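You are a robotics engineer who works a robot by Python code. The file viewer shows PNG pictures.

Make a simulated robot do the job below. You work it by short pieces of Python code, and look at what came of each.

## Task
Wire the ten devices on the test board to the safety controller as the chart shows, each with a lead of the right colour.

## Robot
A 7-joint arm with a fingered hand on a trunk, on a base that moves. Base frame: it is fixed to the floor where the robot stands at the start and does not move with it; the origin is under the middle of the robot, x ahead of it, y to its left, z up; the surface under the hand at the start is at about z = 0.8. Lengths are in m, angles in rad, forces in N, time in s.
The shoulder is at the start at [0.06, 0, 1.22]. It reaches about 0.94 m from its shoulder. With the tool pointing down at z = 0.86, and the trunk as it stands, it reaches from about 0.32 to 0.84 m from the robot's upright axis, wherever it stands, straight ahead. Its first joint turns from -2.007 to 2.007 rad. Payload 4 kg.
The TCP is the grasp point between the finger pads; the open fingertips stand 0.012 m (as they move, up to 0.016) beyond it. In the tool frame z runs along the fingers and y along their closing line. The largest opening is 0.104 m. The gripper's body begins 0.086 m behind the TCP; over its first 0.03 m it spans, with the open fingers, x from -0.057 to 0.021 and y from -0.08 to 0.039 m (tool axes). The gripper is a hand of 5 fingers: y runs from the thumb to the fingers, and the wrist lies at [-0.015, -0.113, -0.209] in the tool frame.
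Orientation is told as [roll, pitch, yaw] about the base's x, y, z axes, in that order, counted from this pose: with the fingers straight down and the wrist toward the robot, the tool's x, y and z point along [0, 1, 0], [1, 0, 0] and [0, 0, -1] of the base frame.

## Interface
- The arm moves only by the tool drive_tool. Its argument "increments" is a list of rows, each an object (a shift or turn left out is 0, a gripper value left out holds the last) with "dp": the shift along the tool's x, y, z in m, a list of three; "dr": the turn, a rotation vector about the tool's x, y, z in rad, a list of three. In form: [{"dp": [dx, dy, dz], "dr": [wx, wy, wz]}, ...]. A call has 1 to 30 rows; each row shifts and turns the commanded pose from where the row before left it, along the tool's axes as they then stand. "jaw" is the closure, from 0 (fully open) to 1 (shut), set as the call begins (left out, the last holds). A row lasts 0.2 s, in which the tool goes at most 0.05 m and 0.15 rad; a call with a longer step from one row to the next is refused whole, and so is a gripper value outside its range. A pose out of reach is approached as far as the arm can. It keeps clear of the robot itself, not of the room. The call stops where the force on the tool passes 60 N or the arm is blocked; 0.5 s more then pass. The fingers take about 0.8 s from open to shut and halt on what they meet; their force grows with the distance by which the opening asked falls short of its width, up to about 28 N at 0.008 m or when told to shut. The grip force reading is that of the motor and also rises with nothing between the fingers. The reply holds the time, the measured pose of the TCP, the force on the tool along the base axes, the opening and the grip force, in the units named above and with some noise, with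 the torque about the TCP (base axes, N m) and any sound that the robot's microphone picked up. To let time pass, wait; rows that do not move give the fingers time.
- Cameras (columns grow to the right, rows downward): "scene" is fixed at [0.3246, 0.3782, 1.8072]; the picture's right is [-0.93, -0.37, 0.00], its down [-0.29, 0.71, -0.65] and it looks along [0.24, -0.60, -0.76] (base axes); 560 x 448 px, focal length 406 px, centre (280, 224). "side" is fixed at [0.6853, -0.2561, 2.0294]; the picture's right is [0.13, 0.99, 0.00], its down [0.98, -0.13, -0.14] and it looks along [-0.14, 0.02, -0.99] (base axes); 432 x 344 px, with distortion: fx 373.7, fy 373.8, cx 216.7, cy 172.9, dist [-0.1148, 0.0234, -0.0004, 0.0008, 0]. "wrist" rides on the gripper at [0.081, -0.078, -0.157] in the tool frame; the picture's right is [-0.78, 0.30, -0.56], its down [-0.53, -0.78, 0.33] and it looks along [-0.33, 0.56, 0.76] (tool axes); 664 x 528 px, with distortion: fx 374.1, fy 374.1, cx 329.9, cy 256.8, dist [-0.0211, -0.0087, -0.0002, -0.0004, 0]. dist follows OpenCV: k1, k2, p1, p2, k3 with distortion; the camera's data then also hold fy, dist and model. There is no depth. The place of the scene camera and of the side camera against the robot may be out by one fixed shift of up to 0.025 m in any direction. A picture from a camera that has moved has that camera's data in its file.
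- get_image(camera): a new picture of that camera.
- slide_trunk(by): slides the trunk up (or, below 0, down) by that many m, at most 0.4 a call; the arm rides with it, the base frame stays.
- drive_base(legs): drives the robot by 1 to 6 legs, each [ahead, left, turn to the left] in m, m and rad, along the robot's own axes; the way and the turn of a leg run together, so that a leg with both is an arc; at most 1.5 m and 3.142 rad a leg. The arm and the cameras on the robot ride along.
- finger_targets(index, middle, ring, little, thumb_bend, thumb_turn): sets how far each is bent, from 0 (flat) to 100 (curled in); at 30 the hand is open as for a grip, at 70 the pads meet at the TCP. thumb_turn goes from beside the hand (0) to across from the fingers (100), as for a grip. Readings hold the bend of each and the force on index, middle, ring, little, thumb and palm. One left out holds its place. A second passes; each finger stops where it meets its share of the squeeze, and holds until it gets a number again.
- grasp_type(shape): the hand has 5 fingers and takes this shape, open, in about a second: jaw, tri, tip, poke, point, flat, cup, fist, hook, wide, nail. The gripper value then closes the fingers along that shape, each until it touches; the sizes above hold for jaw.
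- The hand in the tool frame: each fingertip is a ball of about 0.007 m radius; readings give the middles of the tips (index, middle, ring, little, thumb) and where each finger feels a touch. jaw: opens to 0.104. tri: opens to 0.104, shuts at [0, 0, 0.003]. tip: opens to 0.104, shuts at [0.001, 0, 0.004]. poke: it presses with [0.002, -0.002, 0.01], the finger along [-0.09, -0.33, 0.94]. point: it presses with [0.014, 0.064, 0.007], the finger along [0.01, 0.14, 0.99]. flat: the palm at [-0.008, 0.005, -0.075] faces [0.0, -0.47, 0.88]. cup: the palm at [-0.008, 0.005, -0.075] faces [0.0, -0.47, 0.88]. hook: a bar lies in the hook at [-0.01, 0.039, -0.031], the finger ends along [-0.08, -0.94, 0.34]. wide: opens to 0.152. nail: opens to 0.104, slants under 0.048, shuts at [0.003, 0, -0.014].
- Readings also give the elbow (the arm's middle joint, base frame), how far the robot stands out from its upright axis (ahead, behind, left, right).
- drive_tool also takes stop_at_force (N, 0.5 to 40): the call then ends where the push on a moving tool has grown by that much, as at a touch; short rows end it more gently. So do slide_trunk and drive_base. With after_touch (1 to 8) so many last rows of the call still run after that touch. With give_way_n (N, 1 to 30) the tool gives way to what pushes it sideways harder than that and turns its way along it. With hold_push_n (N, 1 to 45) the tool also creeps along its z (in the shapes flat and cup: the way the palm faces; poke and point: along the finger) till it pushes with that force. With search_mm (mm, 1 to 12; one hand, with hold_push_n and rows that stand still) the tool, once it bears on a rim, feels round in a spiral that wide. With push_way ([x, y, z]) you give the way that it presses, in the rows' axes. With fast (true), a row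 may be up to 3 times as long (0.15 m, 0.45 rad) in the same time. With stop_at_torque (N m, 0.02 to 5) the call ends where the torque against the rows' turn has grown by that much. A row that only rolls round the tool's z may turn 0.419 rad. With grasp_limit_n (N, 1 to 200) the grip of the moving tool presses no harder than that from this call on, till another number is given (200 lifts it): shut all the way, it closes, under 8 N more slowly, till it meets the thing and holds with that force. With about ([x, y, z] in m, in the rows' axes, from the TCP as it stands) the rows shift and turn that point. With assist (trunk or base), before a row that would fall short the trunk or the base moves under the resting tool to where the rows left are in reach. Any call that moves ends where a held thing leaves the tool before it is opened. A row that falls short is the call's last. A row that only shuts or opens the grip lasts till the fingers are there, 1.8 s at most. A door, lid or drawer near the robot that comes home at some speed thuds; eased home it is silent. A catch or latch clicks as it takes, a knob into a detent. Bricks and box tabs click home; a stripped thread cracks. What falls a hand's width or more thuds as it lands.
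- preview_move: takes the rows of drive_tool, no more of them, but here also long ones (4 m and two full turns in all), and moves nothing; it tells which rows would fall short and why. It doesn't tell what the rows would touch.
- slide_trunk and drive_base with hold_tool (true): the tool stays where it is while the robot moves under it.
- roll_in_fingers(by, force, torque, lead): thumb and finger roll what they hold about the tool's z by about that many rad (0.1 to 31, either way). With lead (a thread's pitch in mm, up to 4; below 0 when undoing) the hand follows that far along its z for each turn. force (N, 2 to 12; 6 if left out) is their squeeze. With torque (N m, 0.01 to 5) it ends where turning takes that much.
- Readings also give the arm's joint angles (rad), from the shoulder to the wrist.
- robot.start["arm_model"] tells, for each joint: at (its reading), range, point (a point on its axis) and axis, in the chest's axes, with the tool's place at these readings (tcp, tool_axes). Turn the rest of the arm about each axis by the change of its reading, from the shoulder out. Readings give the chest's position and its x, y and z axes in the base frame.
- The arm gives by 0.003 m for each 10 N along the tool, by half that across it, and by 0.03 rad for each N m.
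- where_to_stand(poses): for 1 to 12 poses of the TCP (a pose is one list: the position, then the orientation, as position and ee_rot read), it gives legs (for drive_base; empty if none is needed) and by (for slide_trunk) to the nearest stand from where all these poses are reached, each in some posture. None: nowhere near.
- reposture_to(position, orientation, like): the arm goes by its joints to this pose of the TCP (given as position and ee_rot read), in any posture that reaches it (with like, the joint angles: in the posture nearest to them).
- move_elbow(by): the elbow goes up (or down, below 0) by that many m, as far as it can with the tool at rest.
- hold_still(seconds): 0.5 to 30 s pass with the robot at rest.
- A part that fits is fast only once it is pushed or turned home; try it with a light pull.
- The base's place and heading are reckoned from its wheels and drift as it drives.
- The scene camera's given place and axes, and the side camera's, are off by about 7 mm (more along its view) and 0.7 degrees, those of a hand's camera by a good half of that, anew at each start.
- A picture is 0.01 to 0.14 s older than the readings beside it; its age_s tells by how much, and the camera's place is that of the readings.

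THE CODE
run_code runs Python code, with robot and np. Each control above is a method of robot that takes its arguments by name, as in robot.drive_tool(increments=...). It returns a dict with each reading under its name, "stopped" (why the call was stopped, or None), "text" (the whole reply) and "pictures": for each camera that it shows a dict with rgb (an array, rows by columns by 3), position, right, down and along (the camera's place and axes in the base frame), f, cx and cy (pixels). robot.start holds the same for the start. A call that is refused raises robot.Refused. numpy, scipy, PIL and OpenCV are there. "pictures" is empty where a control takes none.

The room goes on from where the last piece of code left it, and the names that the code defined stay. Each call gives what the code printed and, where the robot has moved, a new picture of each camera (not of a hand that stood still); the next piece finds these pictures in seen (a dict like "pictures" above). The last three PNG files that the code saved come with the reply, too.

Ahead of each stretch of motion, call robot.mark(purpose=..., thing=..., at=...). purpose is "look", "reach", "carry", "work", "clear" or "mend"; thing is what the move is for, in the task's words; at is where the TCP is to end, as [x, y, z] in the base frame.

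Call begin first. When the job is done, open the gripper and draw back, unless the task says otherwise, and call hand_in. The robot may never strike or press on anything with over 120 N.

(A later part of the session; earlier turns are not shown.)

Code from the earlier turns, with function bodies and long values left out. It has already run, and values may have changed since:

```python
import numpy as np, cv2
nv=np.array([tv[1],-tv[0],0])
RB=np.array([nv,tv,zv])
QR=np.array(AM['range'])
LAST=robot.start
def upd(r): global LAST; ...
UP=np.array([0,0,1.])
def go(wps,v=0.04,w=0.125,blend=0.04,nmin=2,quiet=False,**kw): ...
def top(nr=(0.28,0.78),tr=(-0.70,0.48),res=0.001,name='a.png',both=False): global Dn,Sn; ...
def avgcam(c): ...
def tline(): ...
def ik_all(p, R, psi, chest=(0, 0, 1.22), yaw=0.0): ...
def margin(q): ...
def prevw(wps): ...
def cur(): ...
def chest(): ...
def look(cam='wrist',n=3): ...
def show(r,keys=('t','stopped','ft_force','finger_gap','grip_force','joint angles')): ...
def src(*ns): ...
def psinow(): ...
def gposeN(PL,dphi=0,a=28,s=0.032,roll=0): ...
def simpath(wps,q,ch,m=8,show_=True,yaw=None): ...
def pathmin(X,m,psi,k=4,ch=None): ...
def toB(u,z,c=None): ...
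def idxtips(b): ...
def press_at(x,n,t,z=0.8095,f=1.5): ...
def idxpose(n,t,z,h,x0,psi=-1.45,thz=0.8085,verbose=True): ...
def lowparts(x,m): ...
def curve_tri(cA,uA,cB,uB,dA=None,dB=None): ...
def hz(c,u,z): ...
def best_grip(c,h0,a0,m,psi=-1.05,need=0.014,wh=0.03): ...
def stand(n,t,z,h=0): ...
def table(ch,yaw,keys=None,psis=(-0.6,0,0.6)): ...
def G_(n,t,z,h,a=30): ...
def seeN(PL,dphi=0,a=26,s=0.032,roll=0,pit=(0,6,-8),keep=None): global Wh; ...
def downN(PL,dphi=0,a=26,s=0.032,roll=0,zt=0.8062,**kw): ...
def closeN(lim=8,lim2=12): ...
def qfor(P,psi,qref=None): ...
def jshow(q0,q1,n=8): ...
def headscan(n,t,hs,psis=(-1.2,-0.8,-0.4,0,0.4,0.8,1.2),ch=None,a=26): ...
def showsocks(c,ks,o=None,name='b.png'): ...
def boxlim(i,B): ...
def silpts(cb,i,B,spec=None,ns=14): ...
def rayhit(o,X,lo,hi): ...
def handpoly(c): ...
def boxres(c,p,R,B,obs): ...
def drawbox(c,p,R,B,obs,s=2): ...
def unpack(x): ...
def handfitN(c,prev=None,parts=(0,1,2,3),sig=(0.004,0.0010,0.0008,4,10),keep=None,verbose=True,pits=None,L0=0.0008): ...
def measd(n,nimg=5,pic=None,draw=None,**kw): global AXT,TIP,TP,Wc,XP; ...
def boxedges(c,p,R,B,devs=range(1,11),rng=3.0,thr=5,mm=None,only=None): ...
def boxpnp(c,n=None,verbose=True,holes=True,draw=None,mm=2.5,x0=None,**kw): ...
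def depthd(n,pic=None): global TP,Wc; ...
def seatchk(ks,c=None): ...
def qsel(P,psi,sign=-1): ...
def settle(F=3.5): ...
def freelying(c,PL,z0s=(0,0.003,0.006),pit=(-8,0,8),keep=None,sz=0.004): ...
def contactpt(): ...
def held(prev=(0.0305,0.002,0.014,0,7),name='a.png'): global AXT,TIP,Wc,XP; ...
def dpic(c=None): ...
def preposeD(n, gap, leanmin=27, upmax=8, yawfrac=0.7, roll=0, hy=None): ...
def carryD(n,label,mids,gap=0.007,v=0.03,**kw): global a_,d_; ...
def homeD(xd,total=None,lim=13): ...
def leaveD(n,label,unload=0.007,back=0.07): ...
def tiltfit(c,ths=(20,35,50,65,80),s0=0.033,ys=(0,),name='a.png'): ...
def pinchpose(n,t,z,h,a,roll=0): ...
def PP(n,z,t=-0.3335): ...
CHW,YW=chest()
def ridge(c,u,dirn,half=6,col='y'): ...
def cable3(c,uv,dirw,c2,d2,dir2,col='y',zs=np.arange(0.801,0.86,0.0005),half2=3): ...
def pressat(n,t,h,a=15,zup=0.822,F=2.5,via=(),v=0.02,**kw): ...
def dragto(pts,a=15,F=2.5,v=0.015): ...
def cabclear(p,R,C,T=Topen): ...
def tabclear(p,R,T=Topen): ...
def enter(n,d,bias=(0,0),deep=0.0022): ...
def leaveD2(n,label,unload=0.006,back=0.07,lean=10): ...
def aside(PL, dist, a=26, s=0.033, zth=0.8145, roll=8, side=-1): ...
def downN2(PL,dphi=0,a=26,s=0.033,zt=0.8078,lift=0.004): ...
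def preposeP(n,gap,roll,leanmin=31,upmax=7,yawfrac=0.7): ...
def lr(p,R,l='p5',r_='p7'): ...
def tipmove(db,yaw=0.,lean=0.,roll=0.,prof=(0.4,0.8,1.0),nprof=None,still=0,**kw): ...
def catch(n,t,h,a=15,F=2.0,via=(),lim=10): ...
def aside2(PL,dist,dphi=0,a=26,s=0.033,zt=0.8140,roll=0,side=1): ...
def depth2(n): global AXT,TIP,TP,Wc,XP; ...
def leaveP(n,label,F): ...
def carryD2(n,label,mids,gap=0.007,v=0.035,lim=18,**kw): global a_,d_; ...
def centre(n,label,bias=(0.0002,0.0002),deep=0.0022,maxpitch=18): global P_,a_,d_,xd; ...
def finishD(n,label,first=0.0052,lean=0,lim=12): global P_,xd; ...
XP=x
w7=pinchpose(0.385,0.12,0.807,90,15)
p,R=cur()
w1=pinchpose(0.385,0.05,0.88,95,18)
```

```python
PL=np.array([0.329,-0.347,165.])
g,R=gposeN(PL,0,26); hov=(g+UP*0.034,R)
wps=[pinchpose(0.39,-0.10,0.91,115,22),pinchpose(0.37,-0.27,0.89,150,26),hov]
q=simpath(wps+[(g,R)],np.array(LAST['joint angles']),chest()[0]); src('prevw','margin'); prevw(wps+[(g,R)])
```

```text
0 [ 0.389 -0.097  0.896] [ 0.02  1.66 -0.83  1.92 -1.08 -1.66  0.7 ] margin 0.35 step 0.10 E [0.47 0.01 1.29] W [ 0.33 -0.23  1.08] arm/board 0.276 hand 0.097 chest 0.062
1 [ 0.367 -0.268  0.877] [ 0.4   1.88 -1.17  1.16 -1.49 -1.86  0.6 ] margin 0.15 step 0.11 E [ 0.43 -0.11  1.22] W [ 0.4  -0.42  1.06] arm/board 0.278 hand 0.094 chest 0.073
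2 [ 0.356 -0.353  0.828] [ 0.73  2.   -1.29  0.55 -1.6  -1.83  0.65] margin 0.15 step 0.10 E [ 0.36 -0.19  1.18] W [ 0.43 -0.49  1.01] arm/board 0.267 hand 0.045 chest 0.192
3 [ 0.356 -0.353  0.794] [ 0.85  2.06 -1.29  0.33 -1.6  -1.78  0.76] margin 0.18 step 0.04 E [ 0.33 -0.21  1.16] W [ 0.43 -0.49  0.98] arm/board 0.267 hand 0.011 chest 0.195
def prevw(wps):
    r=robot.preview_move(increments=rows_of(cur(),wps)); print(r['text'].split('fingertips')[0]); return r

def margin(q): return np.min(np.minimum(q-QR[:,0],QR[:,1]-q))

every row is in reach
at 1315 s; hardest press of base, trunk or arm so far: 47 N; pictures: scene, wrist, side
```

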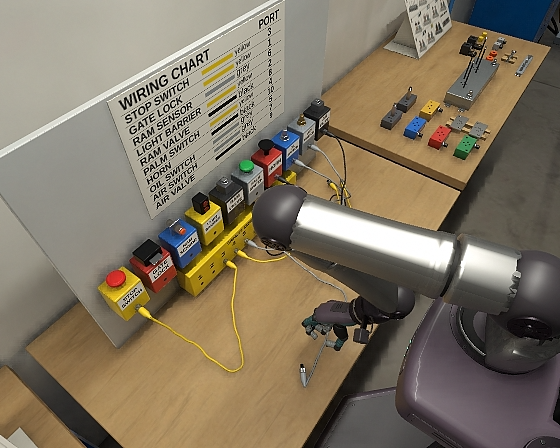

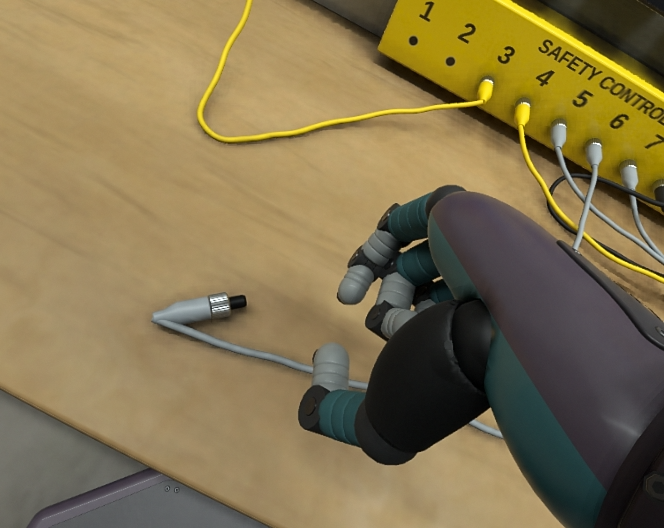

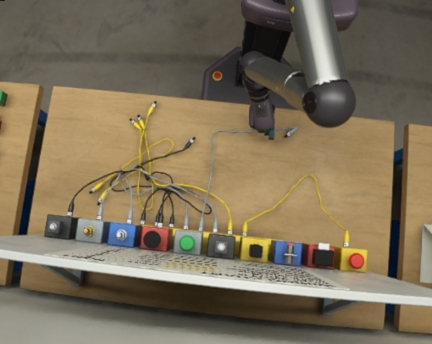

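```python
g,R=gposeN(PL,0,26); hov=(g+UP*0.034,R); DZ=0.09
wps=[pinchpose(0.41,-0.10,0.92,112,22),pinchpose(0.385,-0.26,0.94,145,26),(hov[0]+UP*DZ,R)]
ch=chest()[0]; q=simpath(wps,np.array(LAST['joint angles']),ch)
q=simpath([(g,R),(g+UP*0.03,R),pinchpose(0.41,-0.27,0.90,120,26),pinchpose(0.48,-0.19,0.96,60,26),pinchpose(0.58,-0.16,0.99,15,28),pinchpose(0.70,-0.1615,0.988,0,28)],q,ch-UP*DZ)
print(QR)
```

```text
0 [ 0.409 -0.097  0.906] [ 0.02  1.6  -0.82  1.92 -1.07 -1.62  0.76] margin 0.39 step 0.10 E [0.47 0.01 1.31] W [ 0.34 -0.22  1.09] arm/board 0.275 hand 0.099 chest 0.063
1 [ 0.382 -0.257  0.927] [ 0.36  1.75 -1.14  1.29 -1.54 -1.88  0.64] margin 0.13 step 0.09 E [ 0.44 -0.1   1.26] W [ 0.4  -0.41  1.11] arm/board 0.276 hand 0.130 chest 0.082
2 [ 0.356 -0.353  0.918] [ 0.59  1.84 -1.27  0.86 -1.69 -1.93  0.5 ] margin 0.07 step 0.06 E [ 0.4  -0.17  1.23] W [ 0.43 -0.49  1.1 ] arm/board 0.267 hand 0.135 chest 0.199
0 [ 0.356 -0.353  0.794] [ 0.63  1.89 -1.25  0.77 -1.67 -1.89  0.55] margin 0.08 step 0.01 E [ 0.39 -0.18  1.13] W [ 0.43 -0.49  0.98] arm/board 0.267 hand 0.011 chest 0.208
1 [ 0.356 -0.353  0.824] [ 0.6   1.84 -1.27  0.85 -1.69 -1.93  0.51] margin 0.08 step 0.01 E [ 0.4  -0.17  1.14] W [ 0.43 -0.49  1.01] arm/board 0.267 hand 0.015 chest 0.209
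2 [ 0.408 -0.266  0.887] [ 0.39  1.61 -1.11  1.45 -1.41 -1.86  0.92] margin 0.08 step 0.08 E [ 0.44 -0.11  1.22] W [ 0.36 -0.41  1.07] arm/board 0.274 hand 0.049 chest 0.194
3 [ 0.482 -0.187  0.947] [-0.01  1.25 -0.97  2.13 -0.85 -1.36  1.48] margin 0.18 step 0.10 E [0.45 0.02 1.35] W [ 0.33 -0.22  1.13] arm/board 0.279 hand 0.111 chest 0.121
4 [ 0.585 -0.159  0.977] [-0.45  1.04 -0.87  2.09 -0.35 -0.4   1.98] margin 0.47 step 0.14 E [0.39 0.15 1.41] W [ 0.45 -0.08  1.15] arm/board 0.253 hand 0.151 chest 0.121
5 [ 0.705 -0.162  0.975] [-0.38  1.12 -0.75  1.61 -0.25  0.16  2.11] margin 0.61 step 0.07 E [0.41 0.14 1.39] W [ 0.59 -0.05  1.15] arm/board 0.112 hand 0.041 chest 0.210
[[-1.9548  1.9548]
 [-0.3142  2.7053]
 [-2.5656  2.5656]
 [ 0.0349  2.6529]
 [-2.8623  2.8623]
 [-2.0071  2.0071]
 [-3.002   3.002 ]]
at 1315 s; hardest press of base, trunk or arm so far: 47 N; pictures: none, as the robot has not moved
```

```python
for dz in (0.0,0.05,0.09):
    print('dz',dz)
    for h in (150,165):
        P=gposeN((PL[0],PL[1],PL[2]),h-PL[2],26)
        for psi in (-1.4,-1.1,-0.8,-0.5,-0.3):
            s=[q for q,E in ik_all(*P,psi,ch-UP*dz,YW) if q[5]<0]
            if s: q=max(s,key=margin); print(h,psi,q.round(2),'%.2f'%margin(q))
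```

```text
dz 0.0
150 -1.4 [ 0.86  2.06 -1.28  0.42 -1.45 -1.76  0.88] 0.24
150 -1.1 [ 0.89  2.   -1.    0.42 -1.74 -1.7   0.88] 0.30
150 -0.8 [ 0.94  1.96 -0.73  0.42 -2.04 -1.64  0.9 ] 0.36
150 -0.5 [ 0.99  1.92 -0.45  0.42 -2.33 -1.59  0.94] 0.39
150 -0.3 [ 1.03  1.91 -0.27  0.42 -2.52 -1.56  0.97] 0.34
165 -1.4 [ 0.85  2.07 -1.31  0.33 -1.58 -1.79  0.76] 0.22
165 -1.1 [ 0.87  2.02 -1.02  0.33 -1.88 -1.74  0.76] 0.27
165 -0.8 [ 0.9   1.98 -0.74  0.33 -2.17 -1.69  0.79] 0.30
165 -0.5 [ 0.95  1.96 -0.46  0.33 -2.46 -1.66  0.82] 0.30
165 -0.3 [ 0.98  1.94 -0.28  0.33 -2.66 -1.64  0.85] 0.21
dz 0.05
150 -1.4 [ 0.74  1.96 -1.25  0.68 -1.49 -1.84  0.77] 0.17
150 -1.1 [ 0.78  1.87 -0.98  0.68 -1.78 -1.74  0.77] 0.27
150 -0.8 [ 0.85  1.8  -0.71  0.68 -2.06 -1.65  0.81] 0.36
150 -0.5 [ 0.94  1.74 -0.45  0.68 -2.34 -1.57  0.86] 0.44
150 -0.3 [ 1.    1.72 -0.27  0.68 -2.53 -1.52  0.91] 0.34
165 -1.4 [ 0.7   1.96 -1.26  0.62 -1.63 -1.84  0.62] 0.16
165 -1.1 [ 0.74  1.88 -0.99  0.62 -1.91 -1.75  0.63] 0.25
165 -0.8 [ 0.8   1.81 -0.72  0.62 -2.19 -1.67  0.68] 0.33
165 -0.5 [ 0.88  1.76 -0.45  0.62 -2.47 -1.61  0.74] 0.39
165 -0.3 [ 0.94  1.74 -0.27  0.62 -2.66 -1.57  0.79] 0.20
dz 0.09
150 -1.4 [ 0.68  1.89 -1.25  0.81 -1.53 -1.89  0.71] 0.12
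150 -1.1 [ 0.73  1.78 -0.98  0.81 -1.8  -1.77  0.72] 0.23
150 -0.8 [ 0.81  1.69 -0.72  0.81 -2.07 -1.66  0.76] 0.34
150 -0.5 [ 0.91  1.63 -0.45  0.81 -2.35 -1.57  0.83] 0.44
150 -0.3 [ 0.98  1.6  -0.27  0.81 -2.53 -1.52  0.89] 0.33
165 -1.4 [ 0.63  1.89 -1.26  0.77 -1.67 -1.89  0.55] 0.12
165 -1.1 [ 0.68  1.79 -0.99  0.77 -1.94 -1.78  0.57] 0.23
165 -0.8 [ 0.76  1.7  -0.73  0.77 -2.21 -1.68  0.63] 0.32
165 -0.5 [ 0.85  1.64 -0.46  0.77 -2.48 -1.6   0.71] 0.38
165 -0.3 [ 0.92  1.62 -0.27  0.77 -2.67 -1.56  0.77] 0.19
at 1315 s; hardest press of base, trunk or arm so far: 47 N; pictures: none, as the robot has not moved
```

```python
robot.mark(purpose='reach',thing='yellow lead from port 4',at=[float(x) for x in g])
r=go(wps,v=0.045,blend=0.04); print(psinow(),RB@chest()[0])
```

```text
rows 13 err mm [ 4.   1.9 -1.7] deg 0.43
TCP(board) [ 0.3598 -0.3512  0.9164] {'t': 1319.1, 'stopped': None, 'ft_force': [-0.7, 1.0, -0.1], 'finger_gap': 0.0218, 'grip_force': 0.0, 'joint angles': [0.614, 1.749, -1.08, 0.871, -1.881, -1.84, 0.513]}
-1.18 [0.0611 0.0165 1.3251]
at 1319 s; hardest press of base, trunk or arm so far: 47 N; pictures: scene, wrist, side
```

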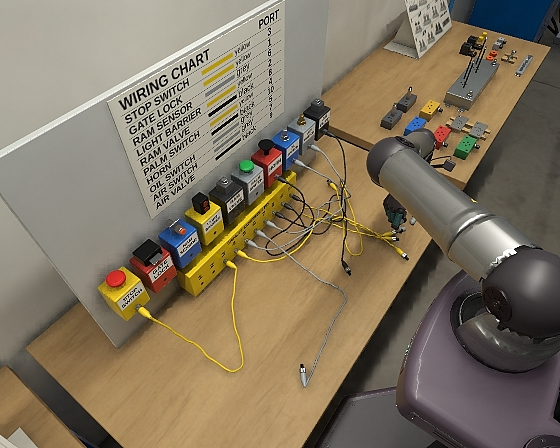

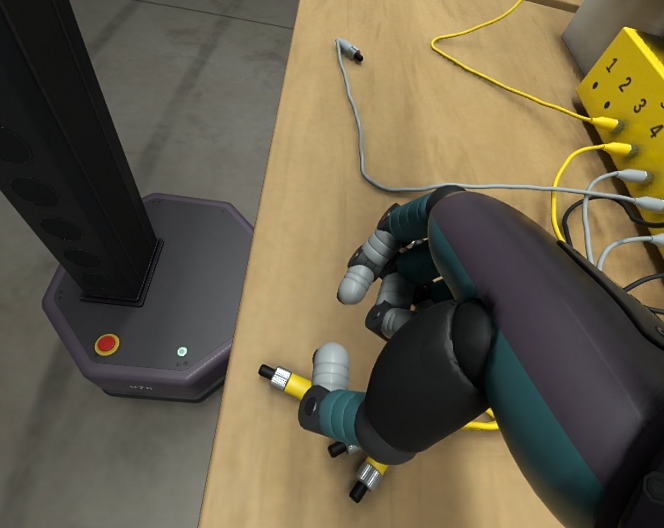

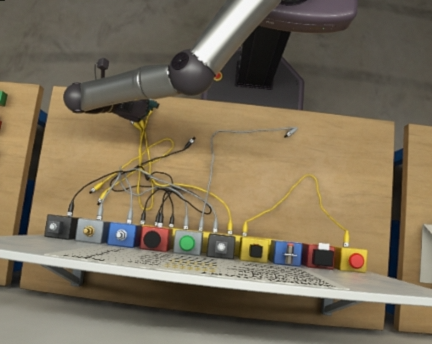

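```python
r=upd(robot.slide_trunk(by=-0.088)); show(r); print(psinow(),RB@chest()[0])
PL=seeN(PL,0,26)
```

```text
TCP(board) [ 0.3591 -0.352   0.8285] {'t': 1320.8, 'stopped': None, 'ft_force': [-0.5, 0.1, 0.5], 'finger_gap': 0.0218, 'grip_force': 0.0, 'joint angles': [0.613, 1.74, -1.077, 0.88, -1.888, -1.841, 0.511]}
-1.43 [0.061  0.0163 1.2343]
lying [  0.3241  -0.344  162.6501   6.4474  -0.    ] cost 34
shift [-4.9  3.  -2.3]
at 1321 s; hardest press of base, trunk or arm so far: 47 N; pictures: scene, wrist, side, a.png
```

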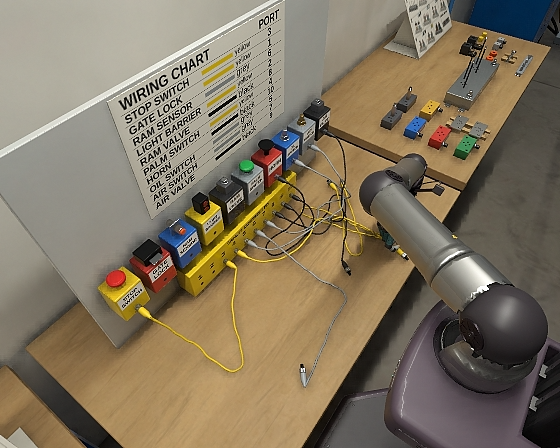

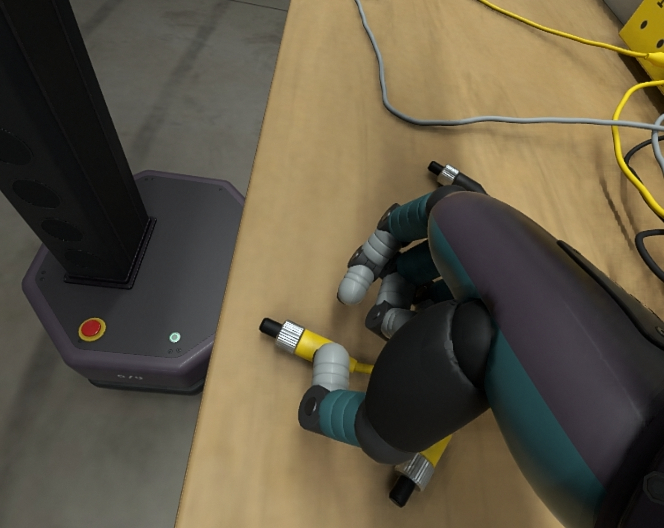

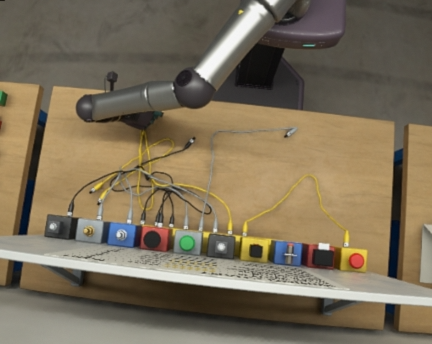

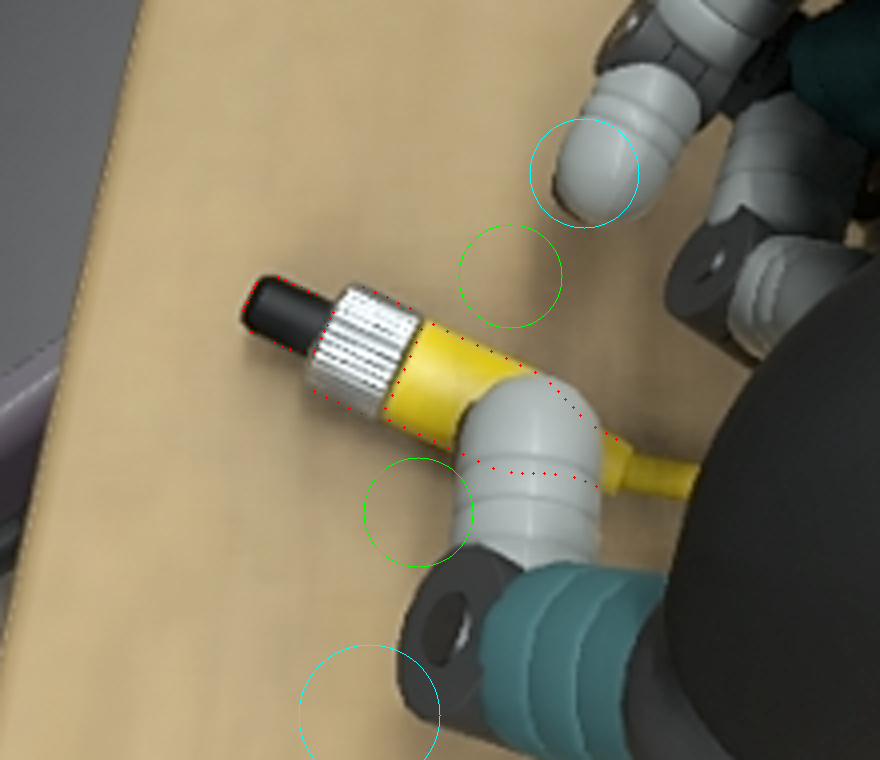

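```python
r=downN(PL,0,26,s=0.033,zt=0.8075); settle(); r=closeN(); held(); print('delta pic %.1f'%dpic(), LAST['joint angles'])
```

```text
rows 7 err mm [-0.1  0.1  0.5] deg 0.24
TCP(board) [ 0.3527 -0.3518  0.7945] {'t': 1322.7, 'stopped': None, 'ft_force': [-0.4, 0.4, 0.9], 'finger_gap': 0.0217, 'grip_force': 0.2, 'joint angles': [0.661, 1.803, -1.054, 0.805, -1.859, -1.806, 0.572]}
F [-0.4, 0.4, 0.9] M [0.01, 0.02, 0.02] [0.0, 0.1, 0.0, 0.0, 0.3, 0.1] touch [] tips [[0.3619, -0.336, 0.8068], [0.3513, -0.3708, 0.8091]]
  lower: F [0.5, -0.3, 2.5] [0.9, 0.1, 0.0, 0.1, 1.6, 0.0] [0.8067 0.809 ]
  lower: F [-0.3, 0.2, 6.5] [3.7, 0.1, 0.1, 0.1, 2.4, 0.1] [0.8079 0.8097]
shut 7.9 0.0108 [10.7, 0.0, 0.0, 0.1, 7.7, 0.1] [0.9, 0.1, 4.8] [0.8088 0.8093]
lift None 5.4 0.0085 [6.3, 0.0, 0.0, 0.0, 6.1, 0.0] [0.8147 0.8154]
   idx [ -4.5 -11.6  13. ] thb [-6.8 15.1 13.5] touch [-4.8 -7.5 12.9] [-6.   8.  13.4]
hand: s,L,U,yaw,pitch [31.5  2.5 16.  -1.6  3.5] sd [0.1 0.2 0.5 0.4 0.8] spread [0. 0. 0. 0. 0.] 1 finger mid [-5.7  1.8 13.2] cost 29
delta by touch -0.2
delta pic 1.8 [0.653, 1.787, -1.059, 0.831, -1.864, -1.813, 0.559]
at 1326 s; hardest press of base, trunk or arm so far: 47 N; pictures: scene, wrist, side, a.png
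```

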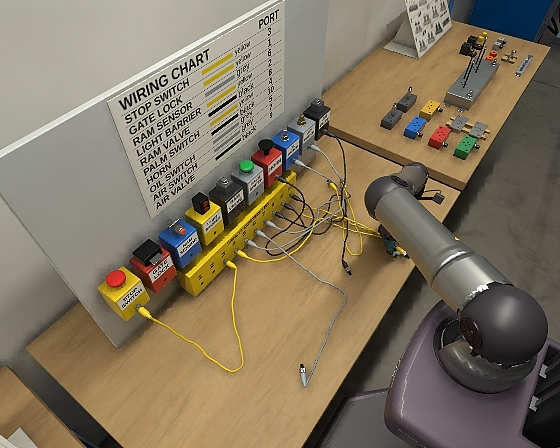

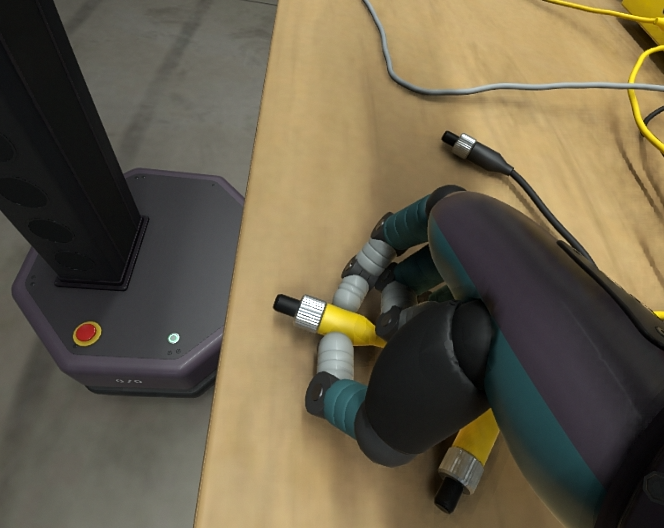

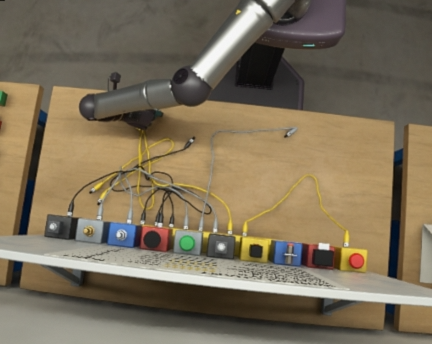

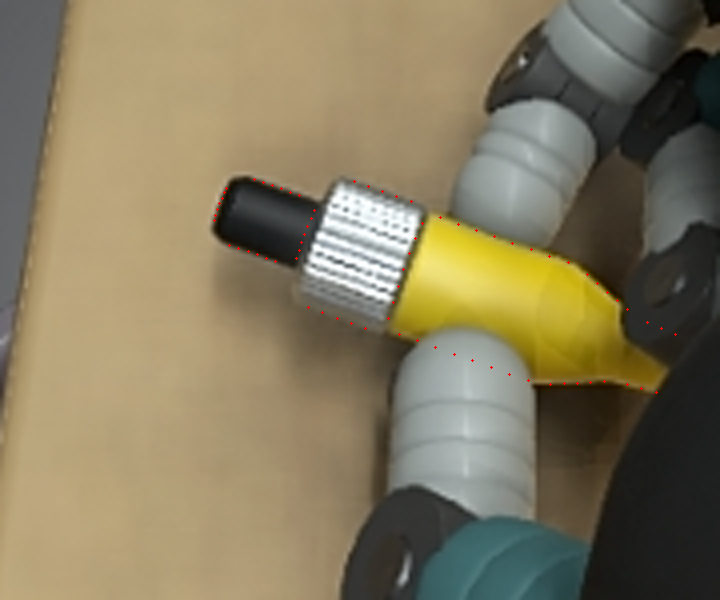

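```python
pp,Rp=preposeD('d6',0.007)
mids=[pinchpose(0.365,-0.34,0.85,158,26),pinchpose(0.41,-0.25,0.91,128,26),pinchpose(0.49,-0.18,0.95,88,27),pinchpose(0.575,-0.155,0.985,42,29)]
q=simpath(mids+[(pp-0.05*nv+UP*0.006,Rp),(pp,Rp)],np.array(LAST['joint angles']),chest()[0])
robot.mark(purpose='carry',thing='yellow lead plug to PALM SWITCH',at=[float(x) for x in pp])
r=go(mids,v=0.03,blend=0.03,jaw=1.0,grasp_limit_n=18); tline(); held(XP); print('delta pic %.1f'%dpic(),r['finger forces'])
```

```text
0 [ 0.362 -0.337  0.836] [ 0.59  1.71 -1.05  0.97 -1.84 -1.83  0.57] margin 0.17 step 0.02 E [ 0.41 -0.17  1.19] W [ 0.42 -0.48  1.02] arm/board 0.276 hand 0.025 chest 0.213
1 [ 0.409 -0.246  0.896] [ 0.38  1.47 -0.98  1.48 -1.62 -1.76  0.83] margin 0.18 step 0.06 E [ 0.44 -0.11  1.27] W [ 0.38 -0.4   1.08] arm/board 0.281 hand 0.061 chest 0.189
2 [ 0.492 -0.176  0.936] [ 0.15  1.24 -0.89  1.89 -1.22 -1.47  1.26] margin 0.27 step 0.06 E [ 0.45 -0.03  1.35] W [ 0.37 -0.28  1.12] arm/board 0.291 hand 0.118 chest 0.160
3 [ 0.58  -0.153  0.971] [-0.2   1.02 -0.8   2.09 -0.65 -0.83  1.71] margin 0.56 step 0.11 E [0.41 0.08 1.42] W [ 0.42 -0.15  1.15] arm/board 0.281 hand 0.138 chest 0.159
4 [ 0.656 -0.163  0.978] [-0.47  1.1  -0.83  1.81 -0.13  0.01  2.04] margin 0.57 step 0.12 E [0.4  0.16 1.39] W [ 0.54 -0.05  1.15] arm/board 0.163 hand 0.090 chest 0.182
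5 [ 0.706 -0.163  0.972] [-0.4   1.15 -0.79  1.62 -0.13  0.12  2.03] margin 0.87 step 0.02 E [0.41 0.14 1.38] W [ 0.59 -0.05  1.15] arm/board 0.114 hand 0.040 chest 0.252
rows 20 err mm [-0.2  0.3  3.3] deg 0.54
TCP(board) [ 0.5795 -0.1528  0.9747] {'t': 1331.4, 'stopped': None, 'ft_force': [0.0, -0.2, -0.4], 'finger_gap': 0.0084, 'grip_force': 7.9, 'joint angles': [-0.154, 0.972, -0.754, 2.098, -0.637, -0.799, 1.637]}
   idx [ -4.5 -11.6  13. ] thb [-7.6 13.3 14.7] touch [-4.6 -6.6 12.8] [-5.6  8.1 13.3]
hand: s,L,U,yaw,pitch [31.8  1.8 14.5  2.4 11.6] sd [0.1 0.2 0.4 0.1 0. ] spread [0.1 0.1 0.1 0.6 1.4] 10 finger mid [-6.1  0.8 13.8] cost 16
delta by touch -2.1
delta pic -0.6 [8.0, 0.0, 0.1, 0.0, 7.9, 0.1]
at 1331 s; hardest press of base, trunk or arm so far: 47 N; pictures: scene, wrist, side, a.png
```

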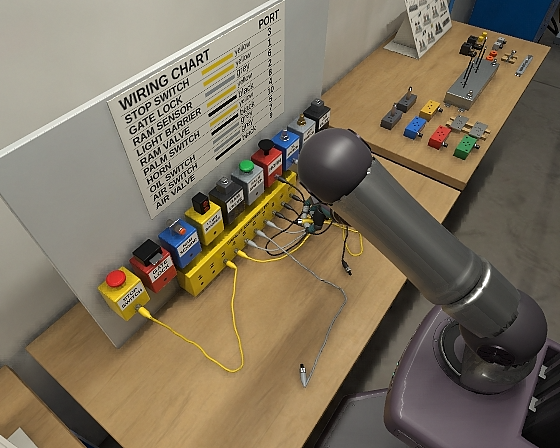

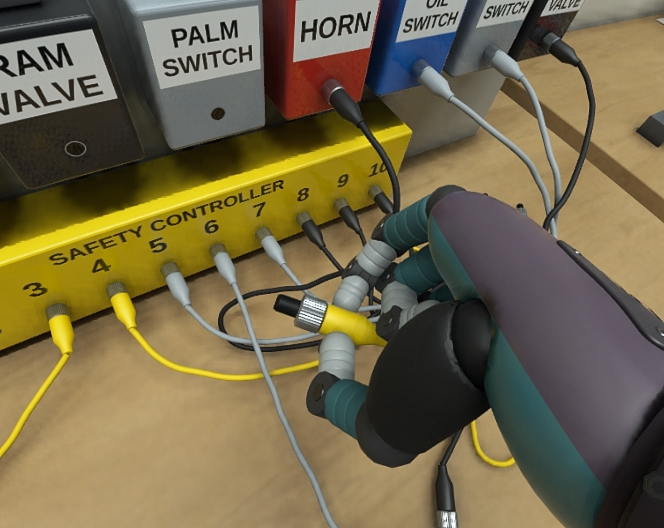

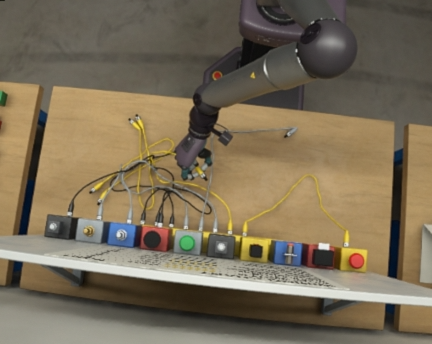

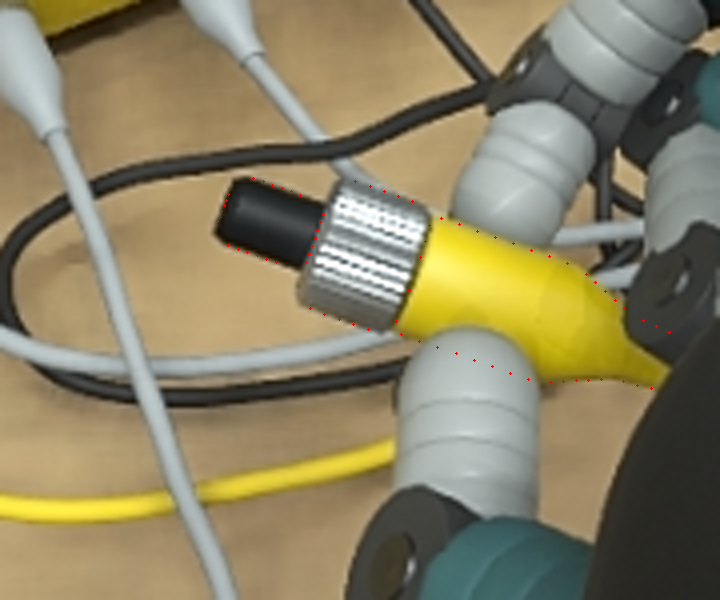

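```python
r=carryD2('d6','yellow lead plug to PALM SWITCH',[pinchpose(0.625,-0.155,0.992,15,28)],v=0.025)
print(LAST['ft_force'],LAST['finger forces'])
```

```text
clear 0.040 plugs (35.1, 'index')
end q [-0.4   1.15 -0.79  1.58 -0.07  0.23  1.98]
rows 10 err mm [-0.2 -1.  -0.6] deg 0.37
TCP(board) [ 0.7052 -0.164   0.9694] {'t': 1333.8, 'stopped': None, 'ft_force': [-0.4, -0.3, -0.5], 'finger_gap': 0.0081, 'grip_force': 7.7, 'joint angles': [-0.4, 1.157, -0.791, 1.58, -0.024, 0.22, 1.946]}
   idx [ -4.5 -11.6  13. ] thb [-6.1 13.4 13.4] touch [-4.6 -7.5 12.8] [-6.7  8.  14. ]
hand: s,L,U,yaw,pitch [31.3  1.3 13.9  6.  17.2] sd [0.1 0.2 0.4 0.3 0.6] spread [0. 0. 0. 0. 0.] 1 finger mid [-5.3  0.9 13.2] cost 22
boxpnp n=118 score 99 holes {'d6': [-0.2, 0.5]} shift [-0.5  1.  -0.2] mrad [-0.8 -0.1  0.7] sd [0.05 0.08 0.09]
socket - tip [ 7.7 -0.9 -0.7] yaw/pitch [ 3.  11.2] hand yaw -2.7 lean 27.1 cam 0.014
delta pic 0.1
[-0.4, -0.3, -0.5] [8.2, 0.0, 0.0, 0.0, 8.1, 0.0]
at 1334 s; hardest press of base, trunk or arm so far: 47 N; pictures: scene, wrist, side, a.png
```

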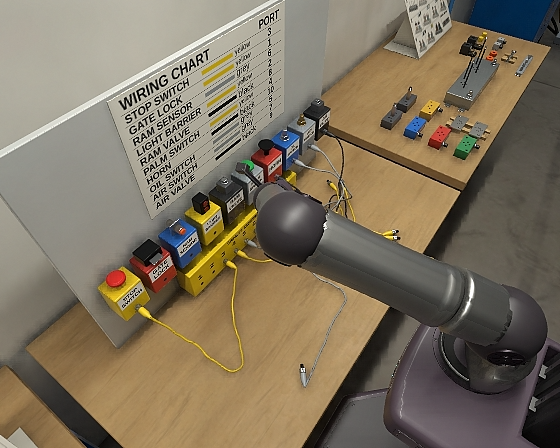

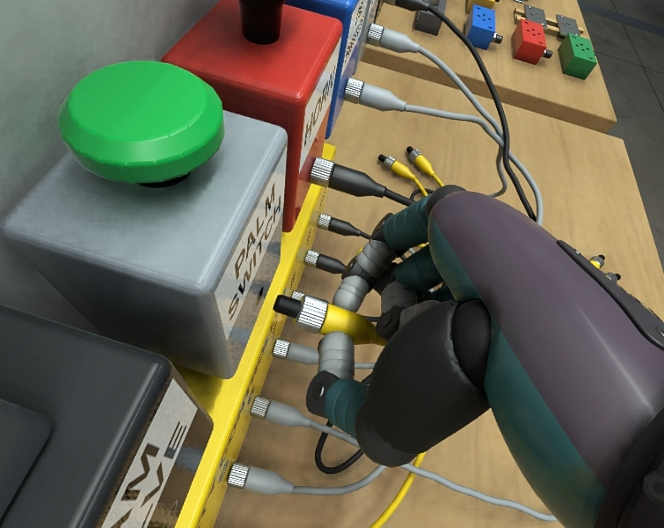

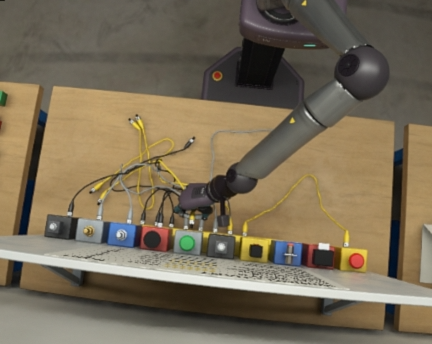

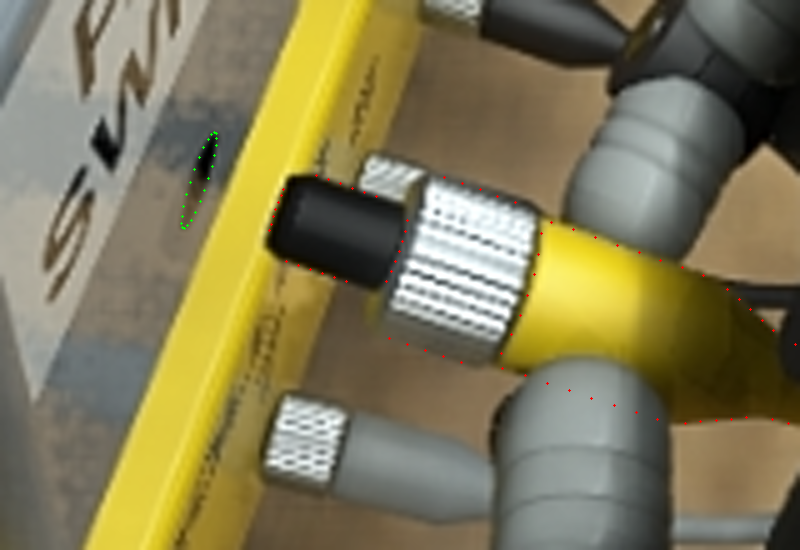

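```python
xd=centre('d6','yellow lead plug in PALM SWITCH'); print(LAST['ft_force'],LAST['finger forces'])
```

```text
F [ 0.   0.2 -0.2] grip 8.4 [8.2, 0.0, 0.1, 0.1, 8.1, 0.0] None HEARD None
   idx [ -4.5 -11.6  13. ] thb [-6.1 13.4 13.4] touch [-4.5 -7.4 13. ] [-5.1  7.3 14.3]
hand: s,L,U,yaw,pitch [31.3  1.2 13.5  6.1 16.5] sd [0.1 0.2 0.4 0.3 0.6] spread [0.  0.  0.1 0.1 0.2] 8 finger mid [-5.3  0.9 13.2] cost 28
boxpnp n=113 score 89 holes {'d6': [-0.0, 0.1]} shift [-0.9 -0.4 -0.1] mrad [-1.9 -0.3  1. ] sd [0.05 0.09 0.09]
socket - tip [ 2.4 -0.1  0.5] yaw/pitch [ 1.3 10.5] hand yaw -4.6 lean 27.1 cam 0.006
adv [ 4.1 -0.2  0.7] F [-2.1 -0.9 -0.1] grip 7.8 None HEARD None
   idx [ -4.5 -11.6  13. ] thb [-6.1 13.4 13.4] touch [-4.  -7.  12.8] [-6.4  7.5 14.2]
boxpnp n=112 score 92 holes {} shift [-0.6  0.1 -0.9] mrad [-1.7  2.8  0.5] sd [0.05 0.1  0.1 ]
   axis at pinch-socket [-29.1  -0.8  -5.8] depth by s 1.5 | depth,yaw,pitch,t,z [-1.6  4.2 16.9 -0.   0.1] cost 31
[-2.3, -0.4, -0.1] [8.3, 0.1, 0.0, 0.1, 7.3, 0.0]
at 1340 s; hardest press of base, trunk or arm so far: 47 N; pictures: scene, wrist, side, a.png, b.png
```

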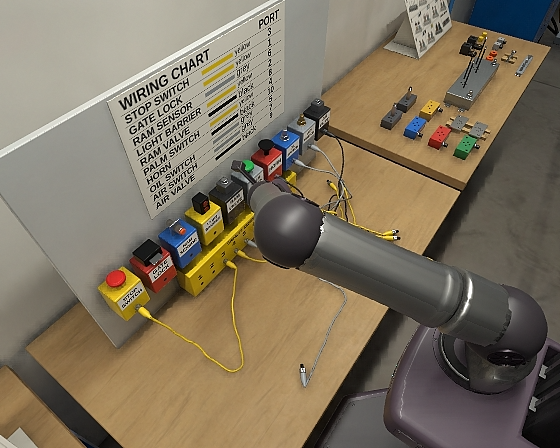

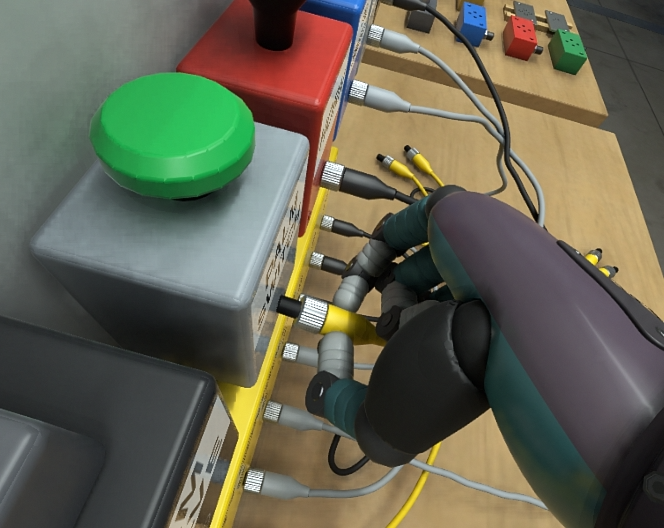

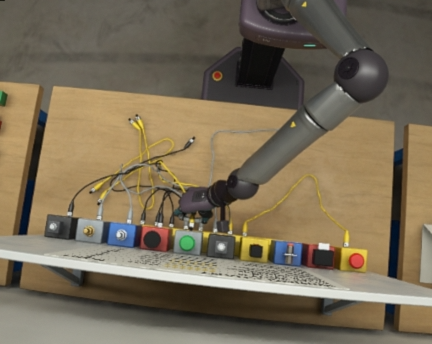

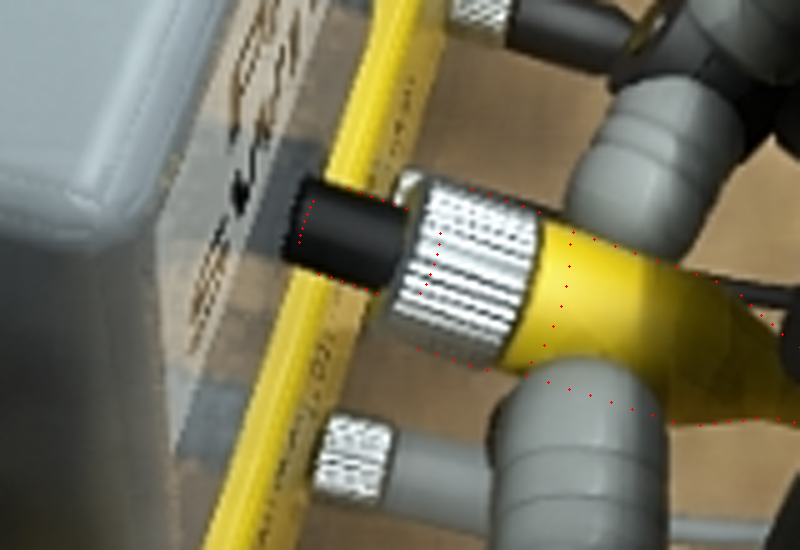

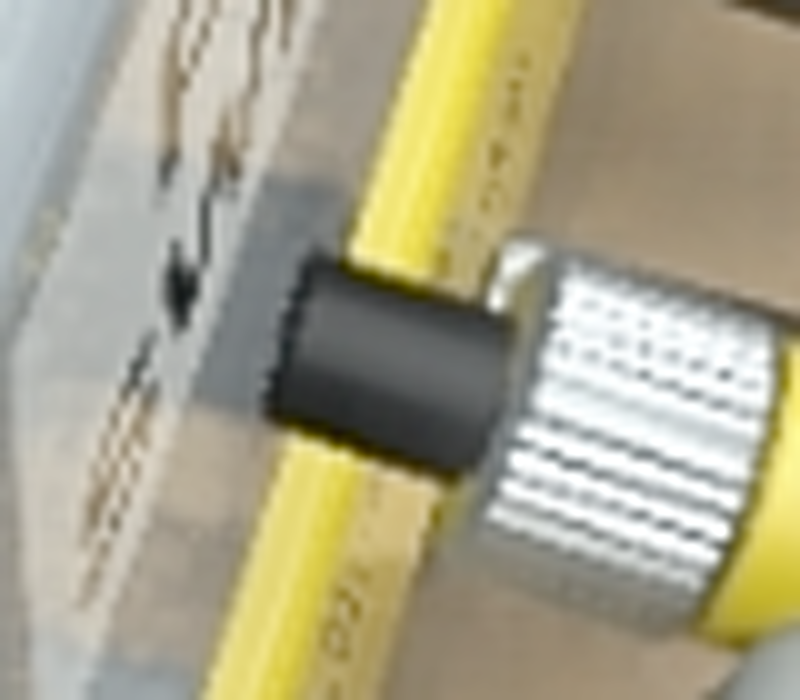

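```python
r=finishD('d6','yellow lead plug in PALM SWITCH',lean=-3)
```

```text
pinch adv [2.9 0.2 5. ] F [-6.3 -1.4 -2.5] grip 12.3 None HEARD None cam -0.011 (35.2, 'index')
   idx [ -3.4 -11.   13.1] thb [-5.2 13.5 14.5] touch [-3.3 -7.1 14.3] [-3.7  7.7 13.7]
boxpnp n=104 score 53 holes {} shift [-0.8  0.5  0. ] mrad [ 0.9 -3.5 -4.7] sd [0.05 0.22 0.23]
   axis at pinch-socket [-25.   -0.5  -0.1] depth by s 6.2 | depth,yaw,pitch,t,z [ 5.   1.  -1.8  0.1  0.1] cost 41
push 10.2 mm, t 0.4 z 0.1
adv [ 8.4 -0.1 -0.5] F [-10.   -0.9   0. ] grip 11.6 None HEARD snap
   idx [ -3.4 -11.   13.1] thb [-7.9 13.  13.6] touch [-3.7 -7.  14.7] [-7.   7.4 13.7]
[12.2, 0.0, 0.1, 0.0, 11.5, 0.1]
[0.0, 0.3, 0.0, 0.0, 0.1, 0.0] [0.0, 1.3, 0.8]
rows 6 err mm [-1.6  0.4  1.7] deg 0.33
TCP(board) [ 0.6534 -0.1516  1.031 ] {'t': 1346.5, 'stopped': None, 'ft_force': [0.2, 0.3, -0.7], 'finger_gap': 0.0204, 'grip_force': 0.2, 'joint angles': [-0.585, 1.019, -0.934, 1.862, -0.026, 0.084, 2.028]}
boxpnp n=152 score 115 holes {} shift [ 0.2  0.4 -0.7] mrad [-0.4 -0.8 -1.6] sd [0.13 0.07 0.22]
d6 depth,yaw,pitch,t,z [ 9.2 -3.5 -9.3  0.3 -0.1] cost 5
at 1346 s; hardest press of base, trunk or arm so far: 47 N; pictures: scene, wrist, side, a.png, b.png
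```

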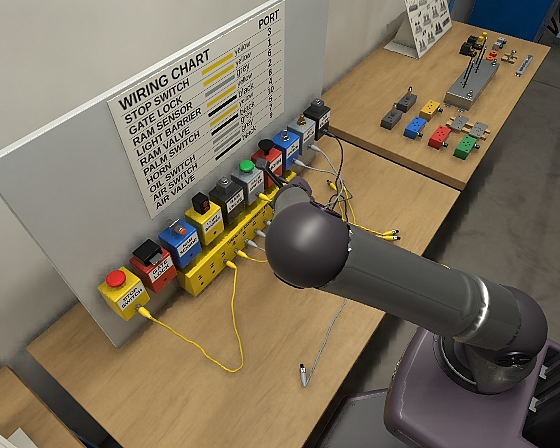

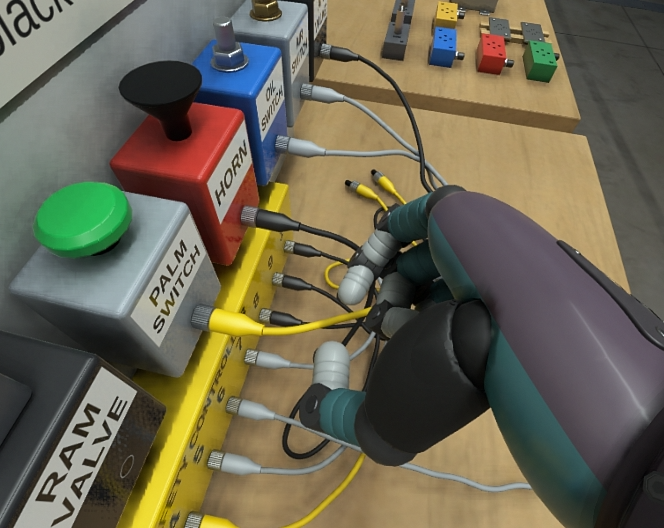

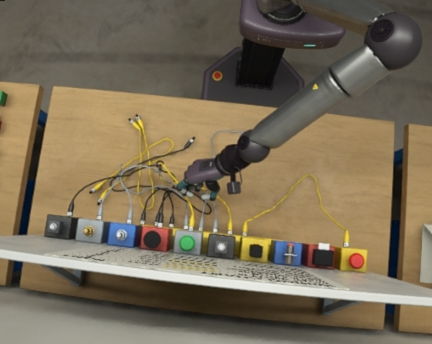

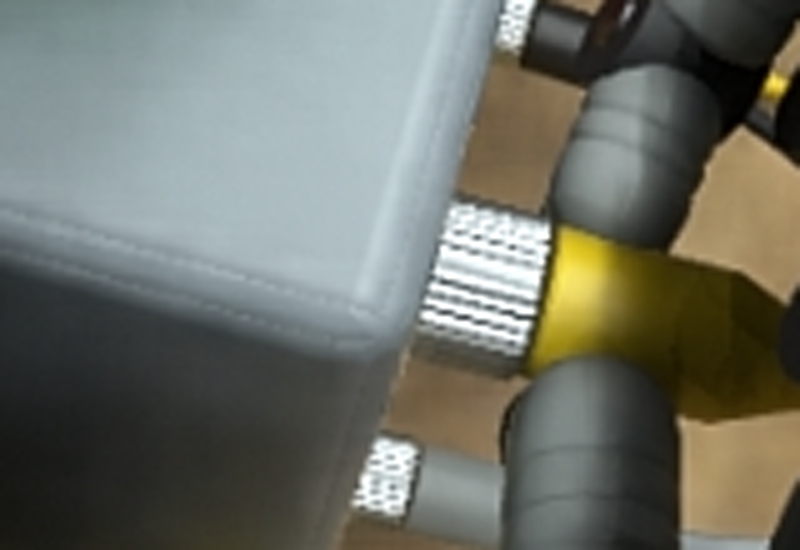

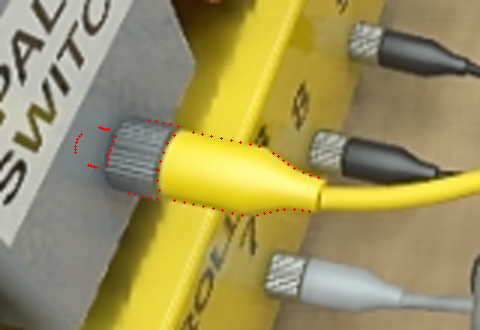

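```python
top(nr=(0.28,0.78),tr=(-0.62,0.10),res=0.0006,name='a.png',both=False)
PL=np.array([0.438,-0.198,143.])
g,R=gposeN(PL,0,26); hov=(g+UP*0.034,R)
wps=[pinchpose(0.57,-0.13,1.02,35,32),pinchpose(0.49,-0.15,0.96,85,27),pinchpose(0.465,-0.20,0.885,130,26),hov]
q=simpath(wps+[(g,R)],np.array(LAST['joint angles']),chest()[0])
```

```text
0 [ 0.575 -0.126  1.007] [-0.3   0.88 -0.81  2.19 -0.54 -0.72  1.72] margin 0.46 step 0.11 E [0.38 0.1  1.46] W [ 0.41 -0.1   1.18] arm/board 0.202 hand 0.106 chest 0.163
1 [ 0.49  -0.145  0.947] [ 0.09  1.16 -0.86  2.   -1.18 -1.4   1.25] margin 0.46 step 0.12 E [ 0.44 -0.01  1.37] W [ 0.37 -0.24  1.13] arm/board 0.305 hand 0.156 chest 0.142
2 [ 0.462 -0.197  0.872] [ 0.28  1.48 -0.89  1.45 -1.58 -1.66  0.92] margin 0.35 step 0.07 E [ 0.46 -0.07  1.27] W [ 0.44 -0.35  1.05] arm/board 0.249 hand 0.089 chest 0.155
3 [ 0.461 -0.214  0.828] [ 0.33  1.61 -0.89  1.23 -1.65 -1.68  0.85] margin 0.33 step 0.03 E [ 0.45 -0.09  1.22] W [ 0.48 -0.37  1.01] arm/board 0.219 hand 0.045 chest 0.200
4 [ 0.461 -0.214  0.794] [ 0.35  1.68 -0.86  1.15 -1.63 -1.64  0.86] margin 0.33 step 0.01 E [ 0.45 -0.1   1.2 ] W [ 0.48 -0.37  0.98] arm/board 0.219 hand 0.011 chest 0.217
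at 1346 s; hardest press of base, trunk or arm so far: 47 N; pictures: a.png
```

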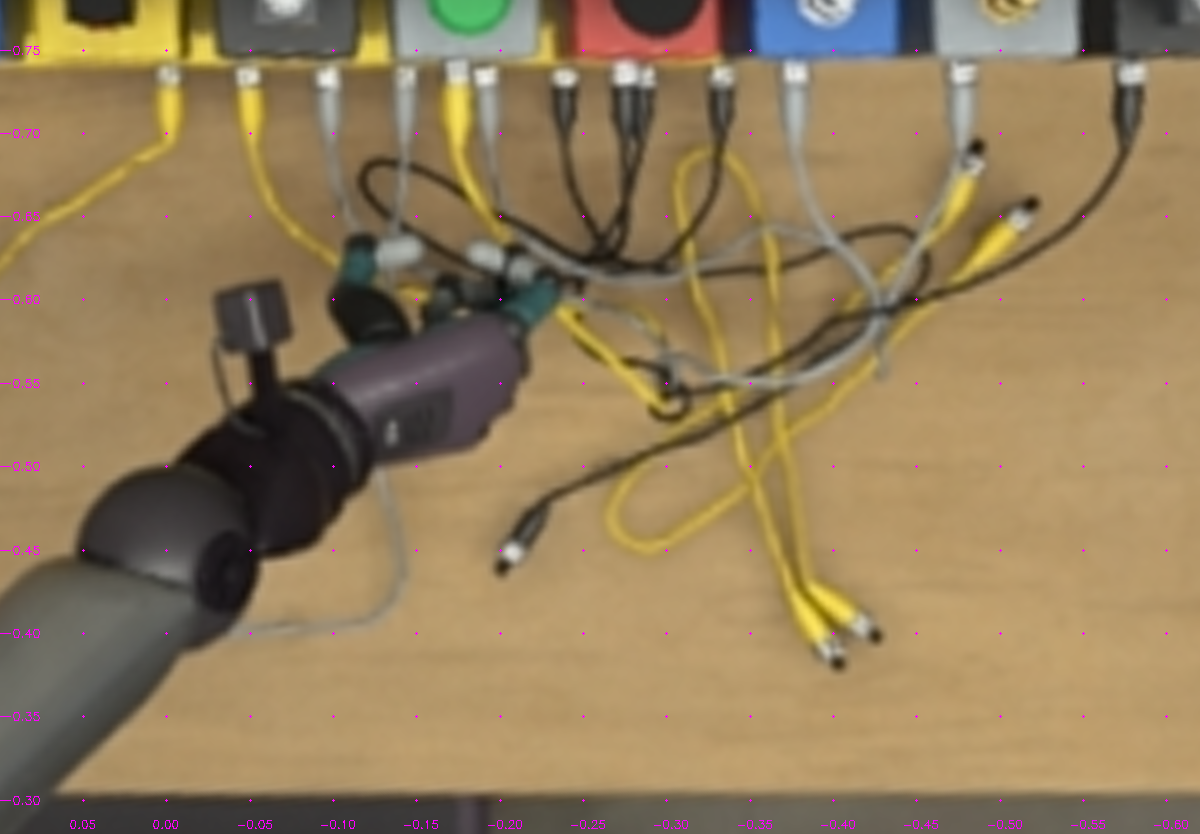

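```python
g,R=gposeN(PL,-14,24); hov=(g+UP*0.034,R)
wps=[pinchpose(0.57,-0.12,1.02,35,32),pinchpose(0.48,-0.15,0.96,85,26),pinchpose(0.455,-0.205,0.885,120,24),hov]
robot.mark(purpose='reach',thing='black lead from port 8',at=[float(x) for x in g])
r=go(wps,v=0.04,blend=0.035,jaw=0.80,grasp_limit_n=8)
PL=seeN(PL,-14,24)
```

```text
rows 21 err mm [ 1.1 -0.9 -1. ] deg 0.3
TCP(board) [ 0.4629 -0.2143  0.8269] {'t': 1351.2, 'stopped': None, 'ft_force': [0.5, -0.3, 0.5], 'finger_gap': 0.0204, 'grip_force': 0.1, 'joint angles': [0.321, 1.581, -0.881, 1.365, -1.496, -1.623, 0.901]}
lying [ 4.3590e-01 -1.9640e-01  1.4619e+02 -7.6380e-01 -2.0000e-04] cost 7
shift [-2.1  1.6  3.2]
at 1351 s; hardest press of base, trunk or arm so far: 47 N; pictures: scene, wrist, side, a.png
```

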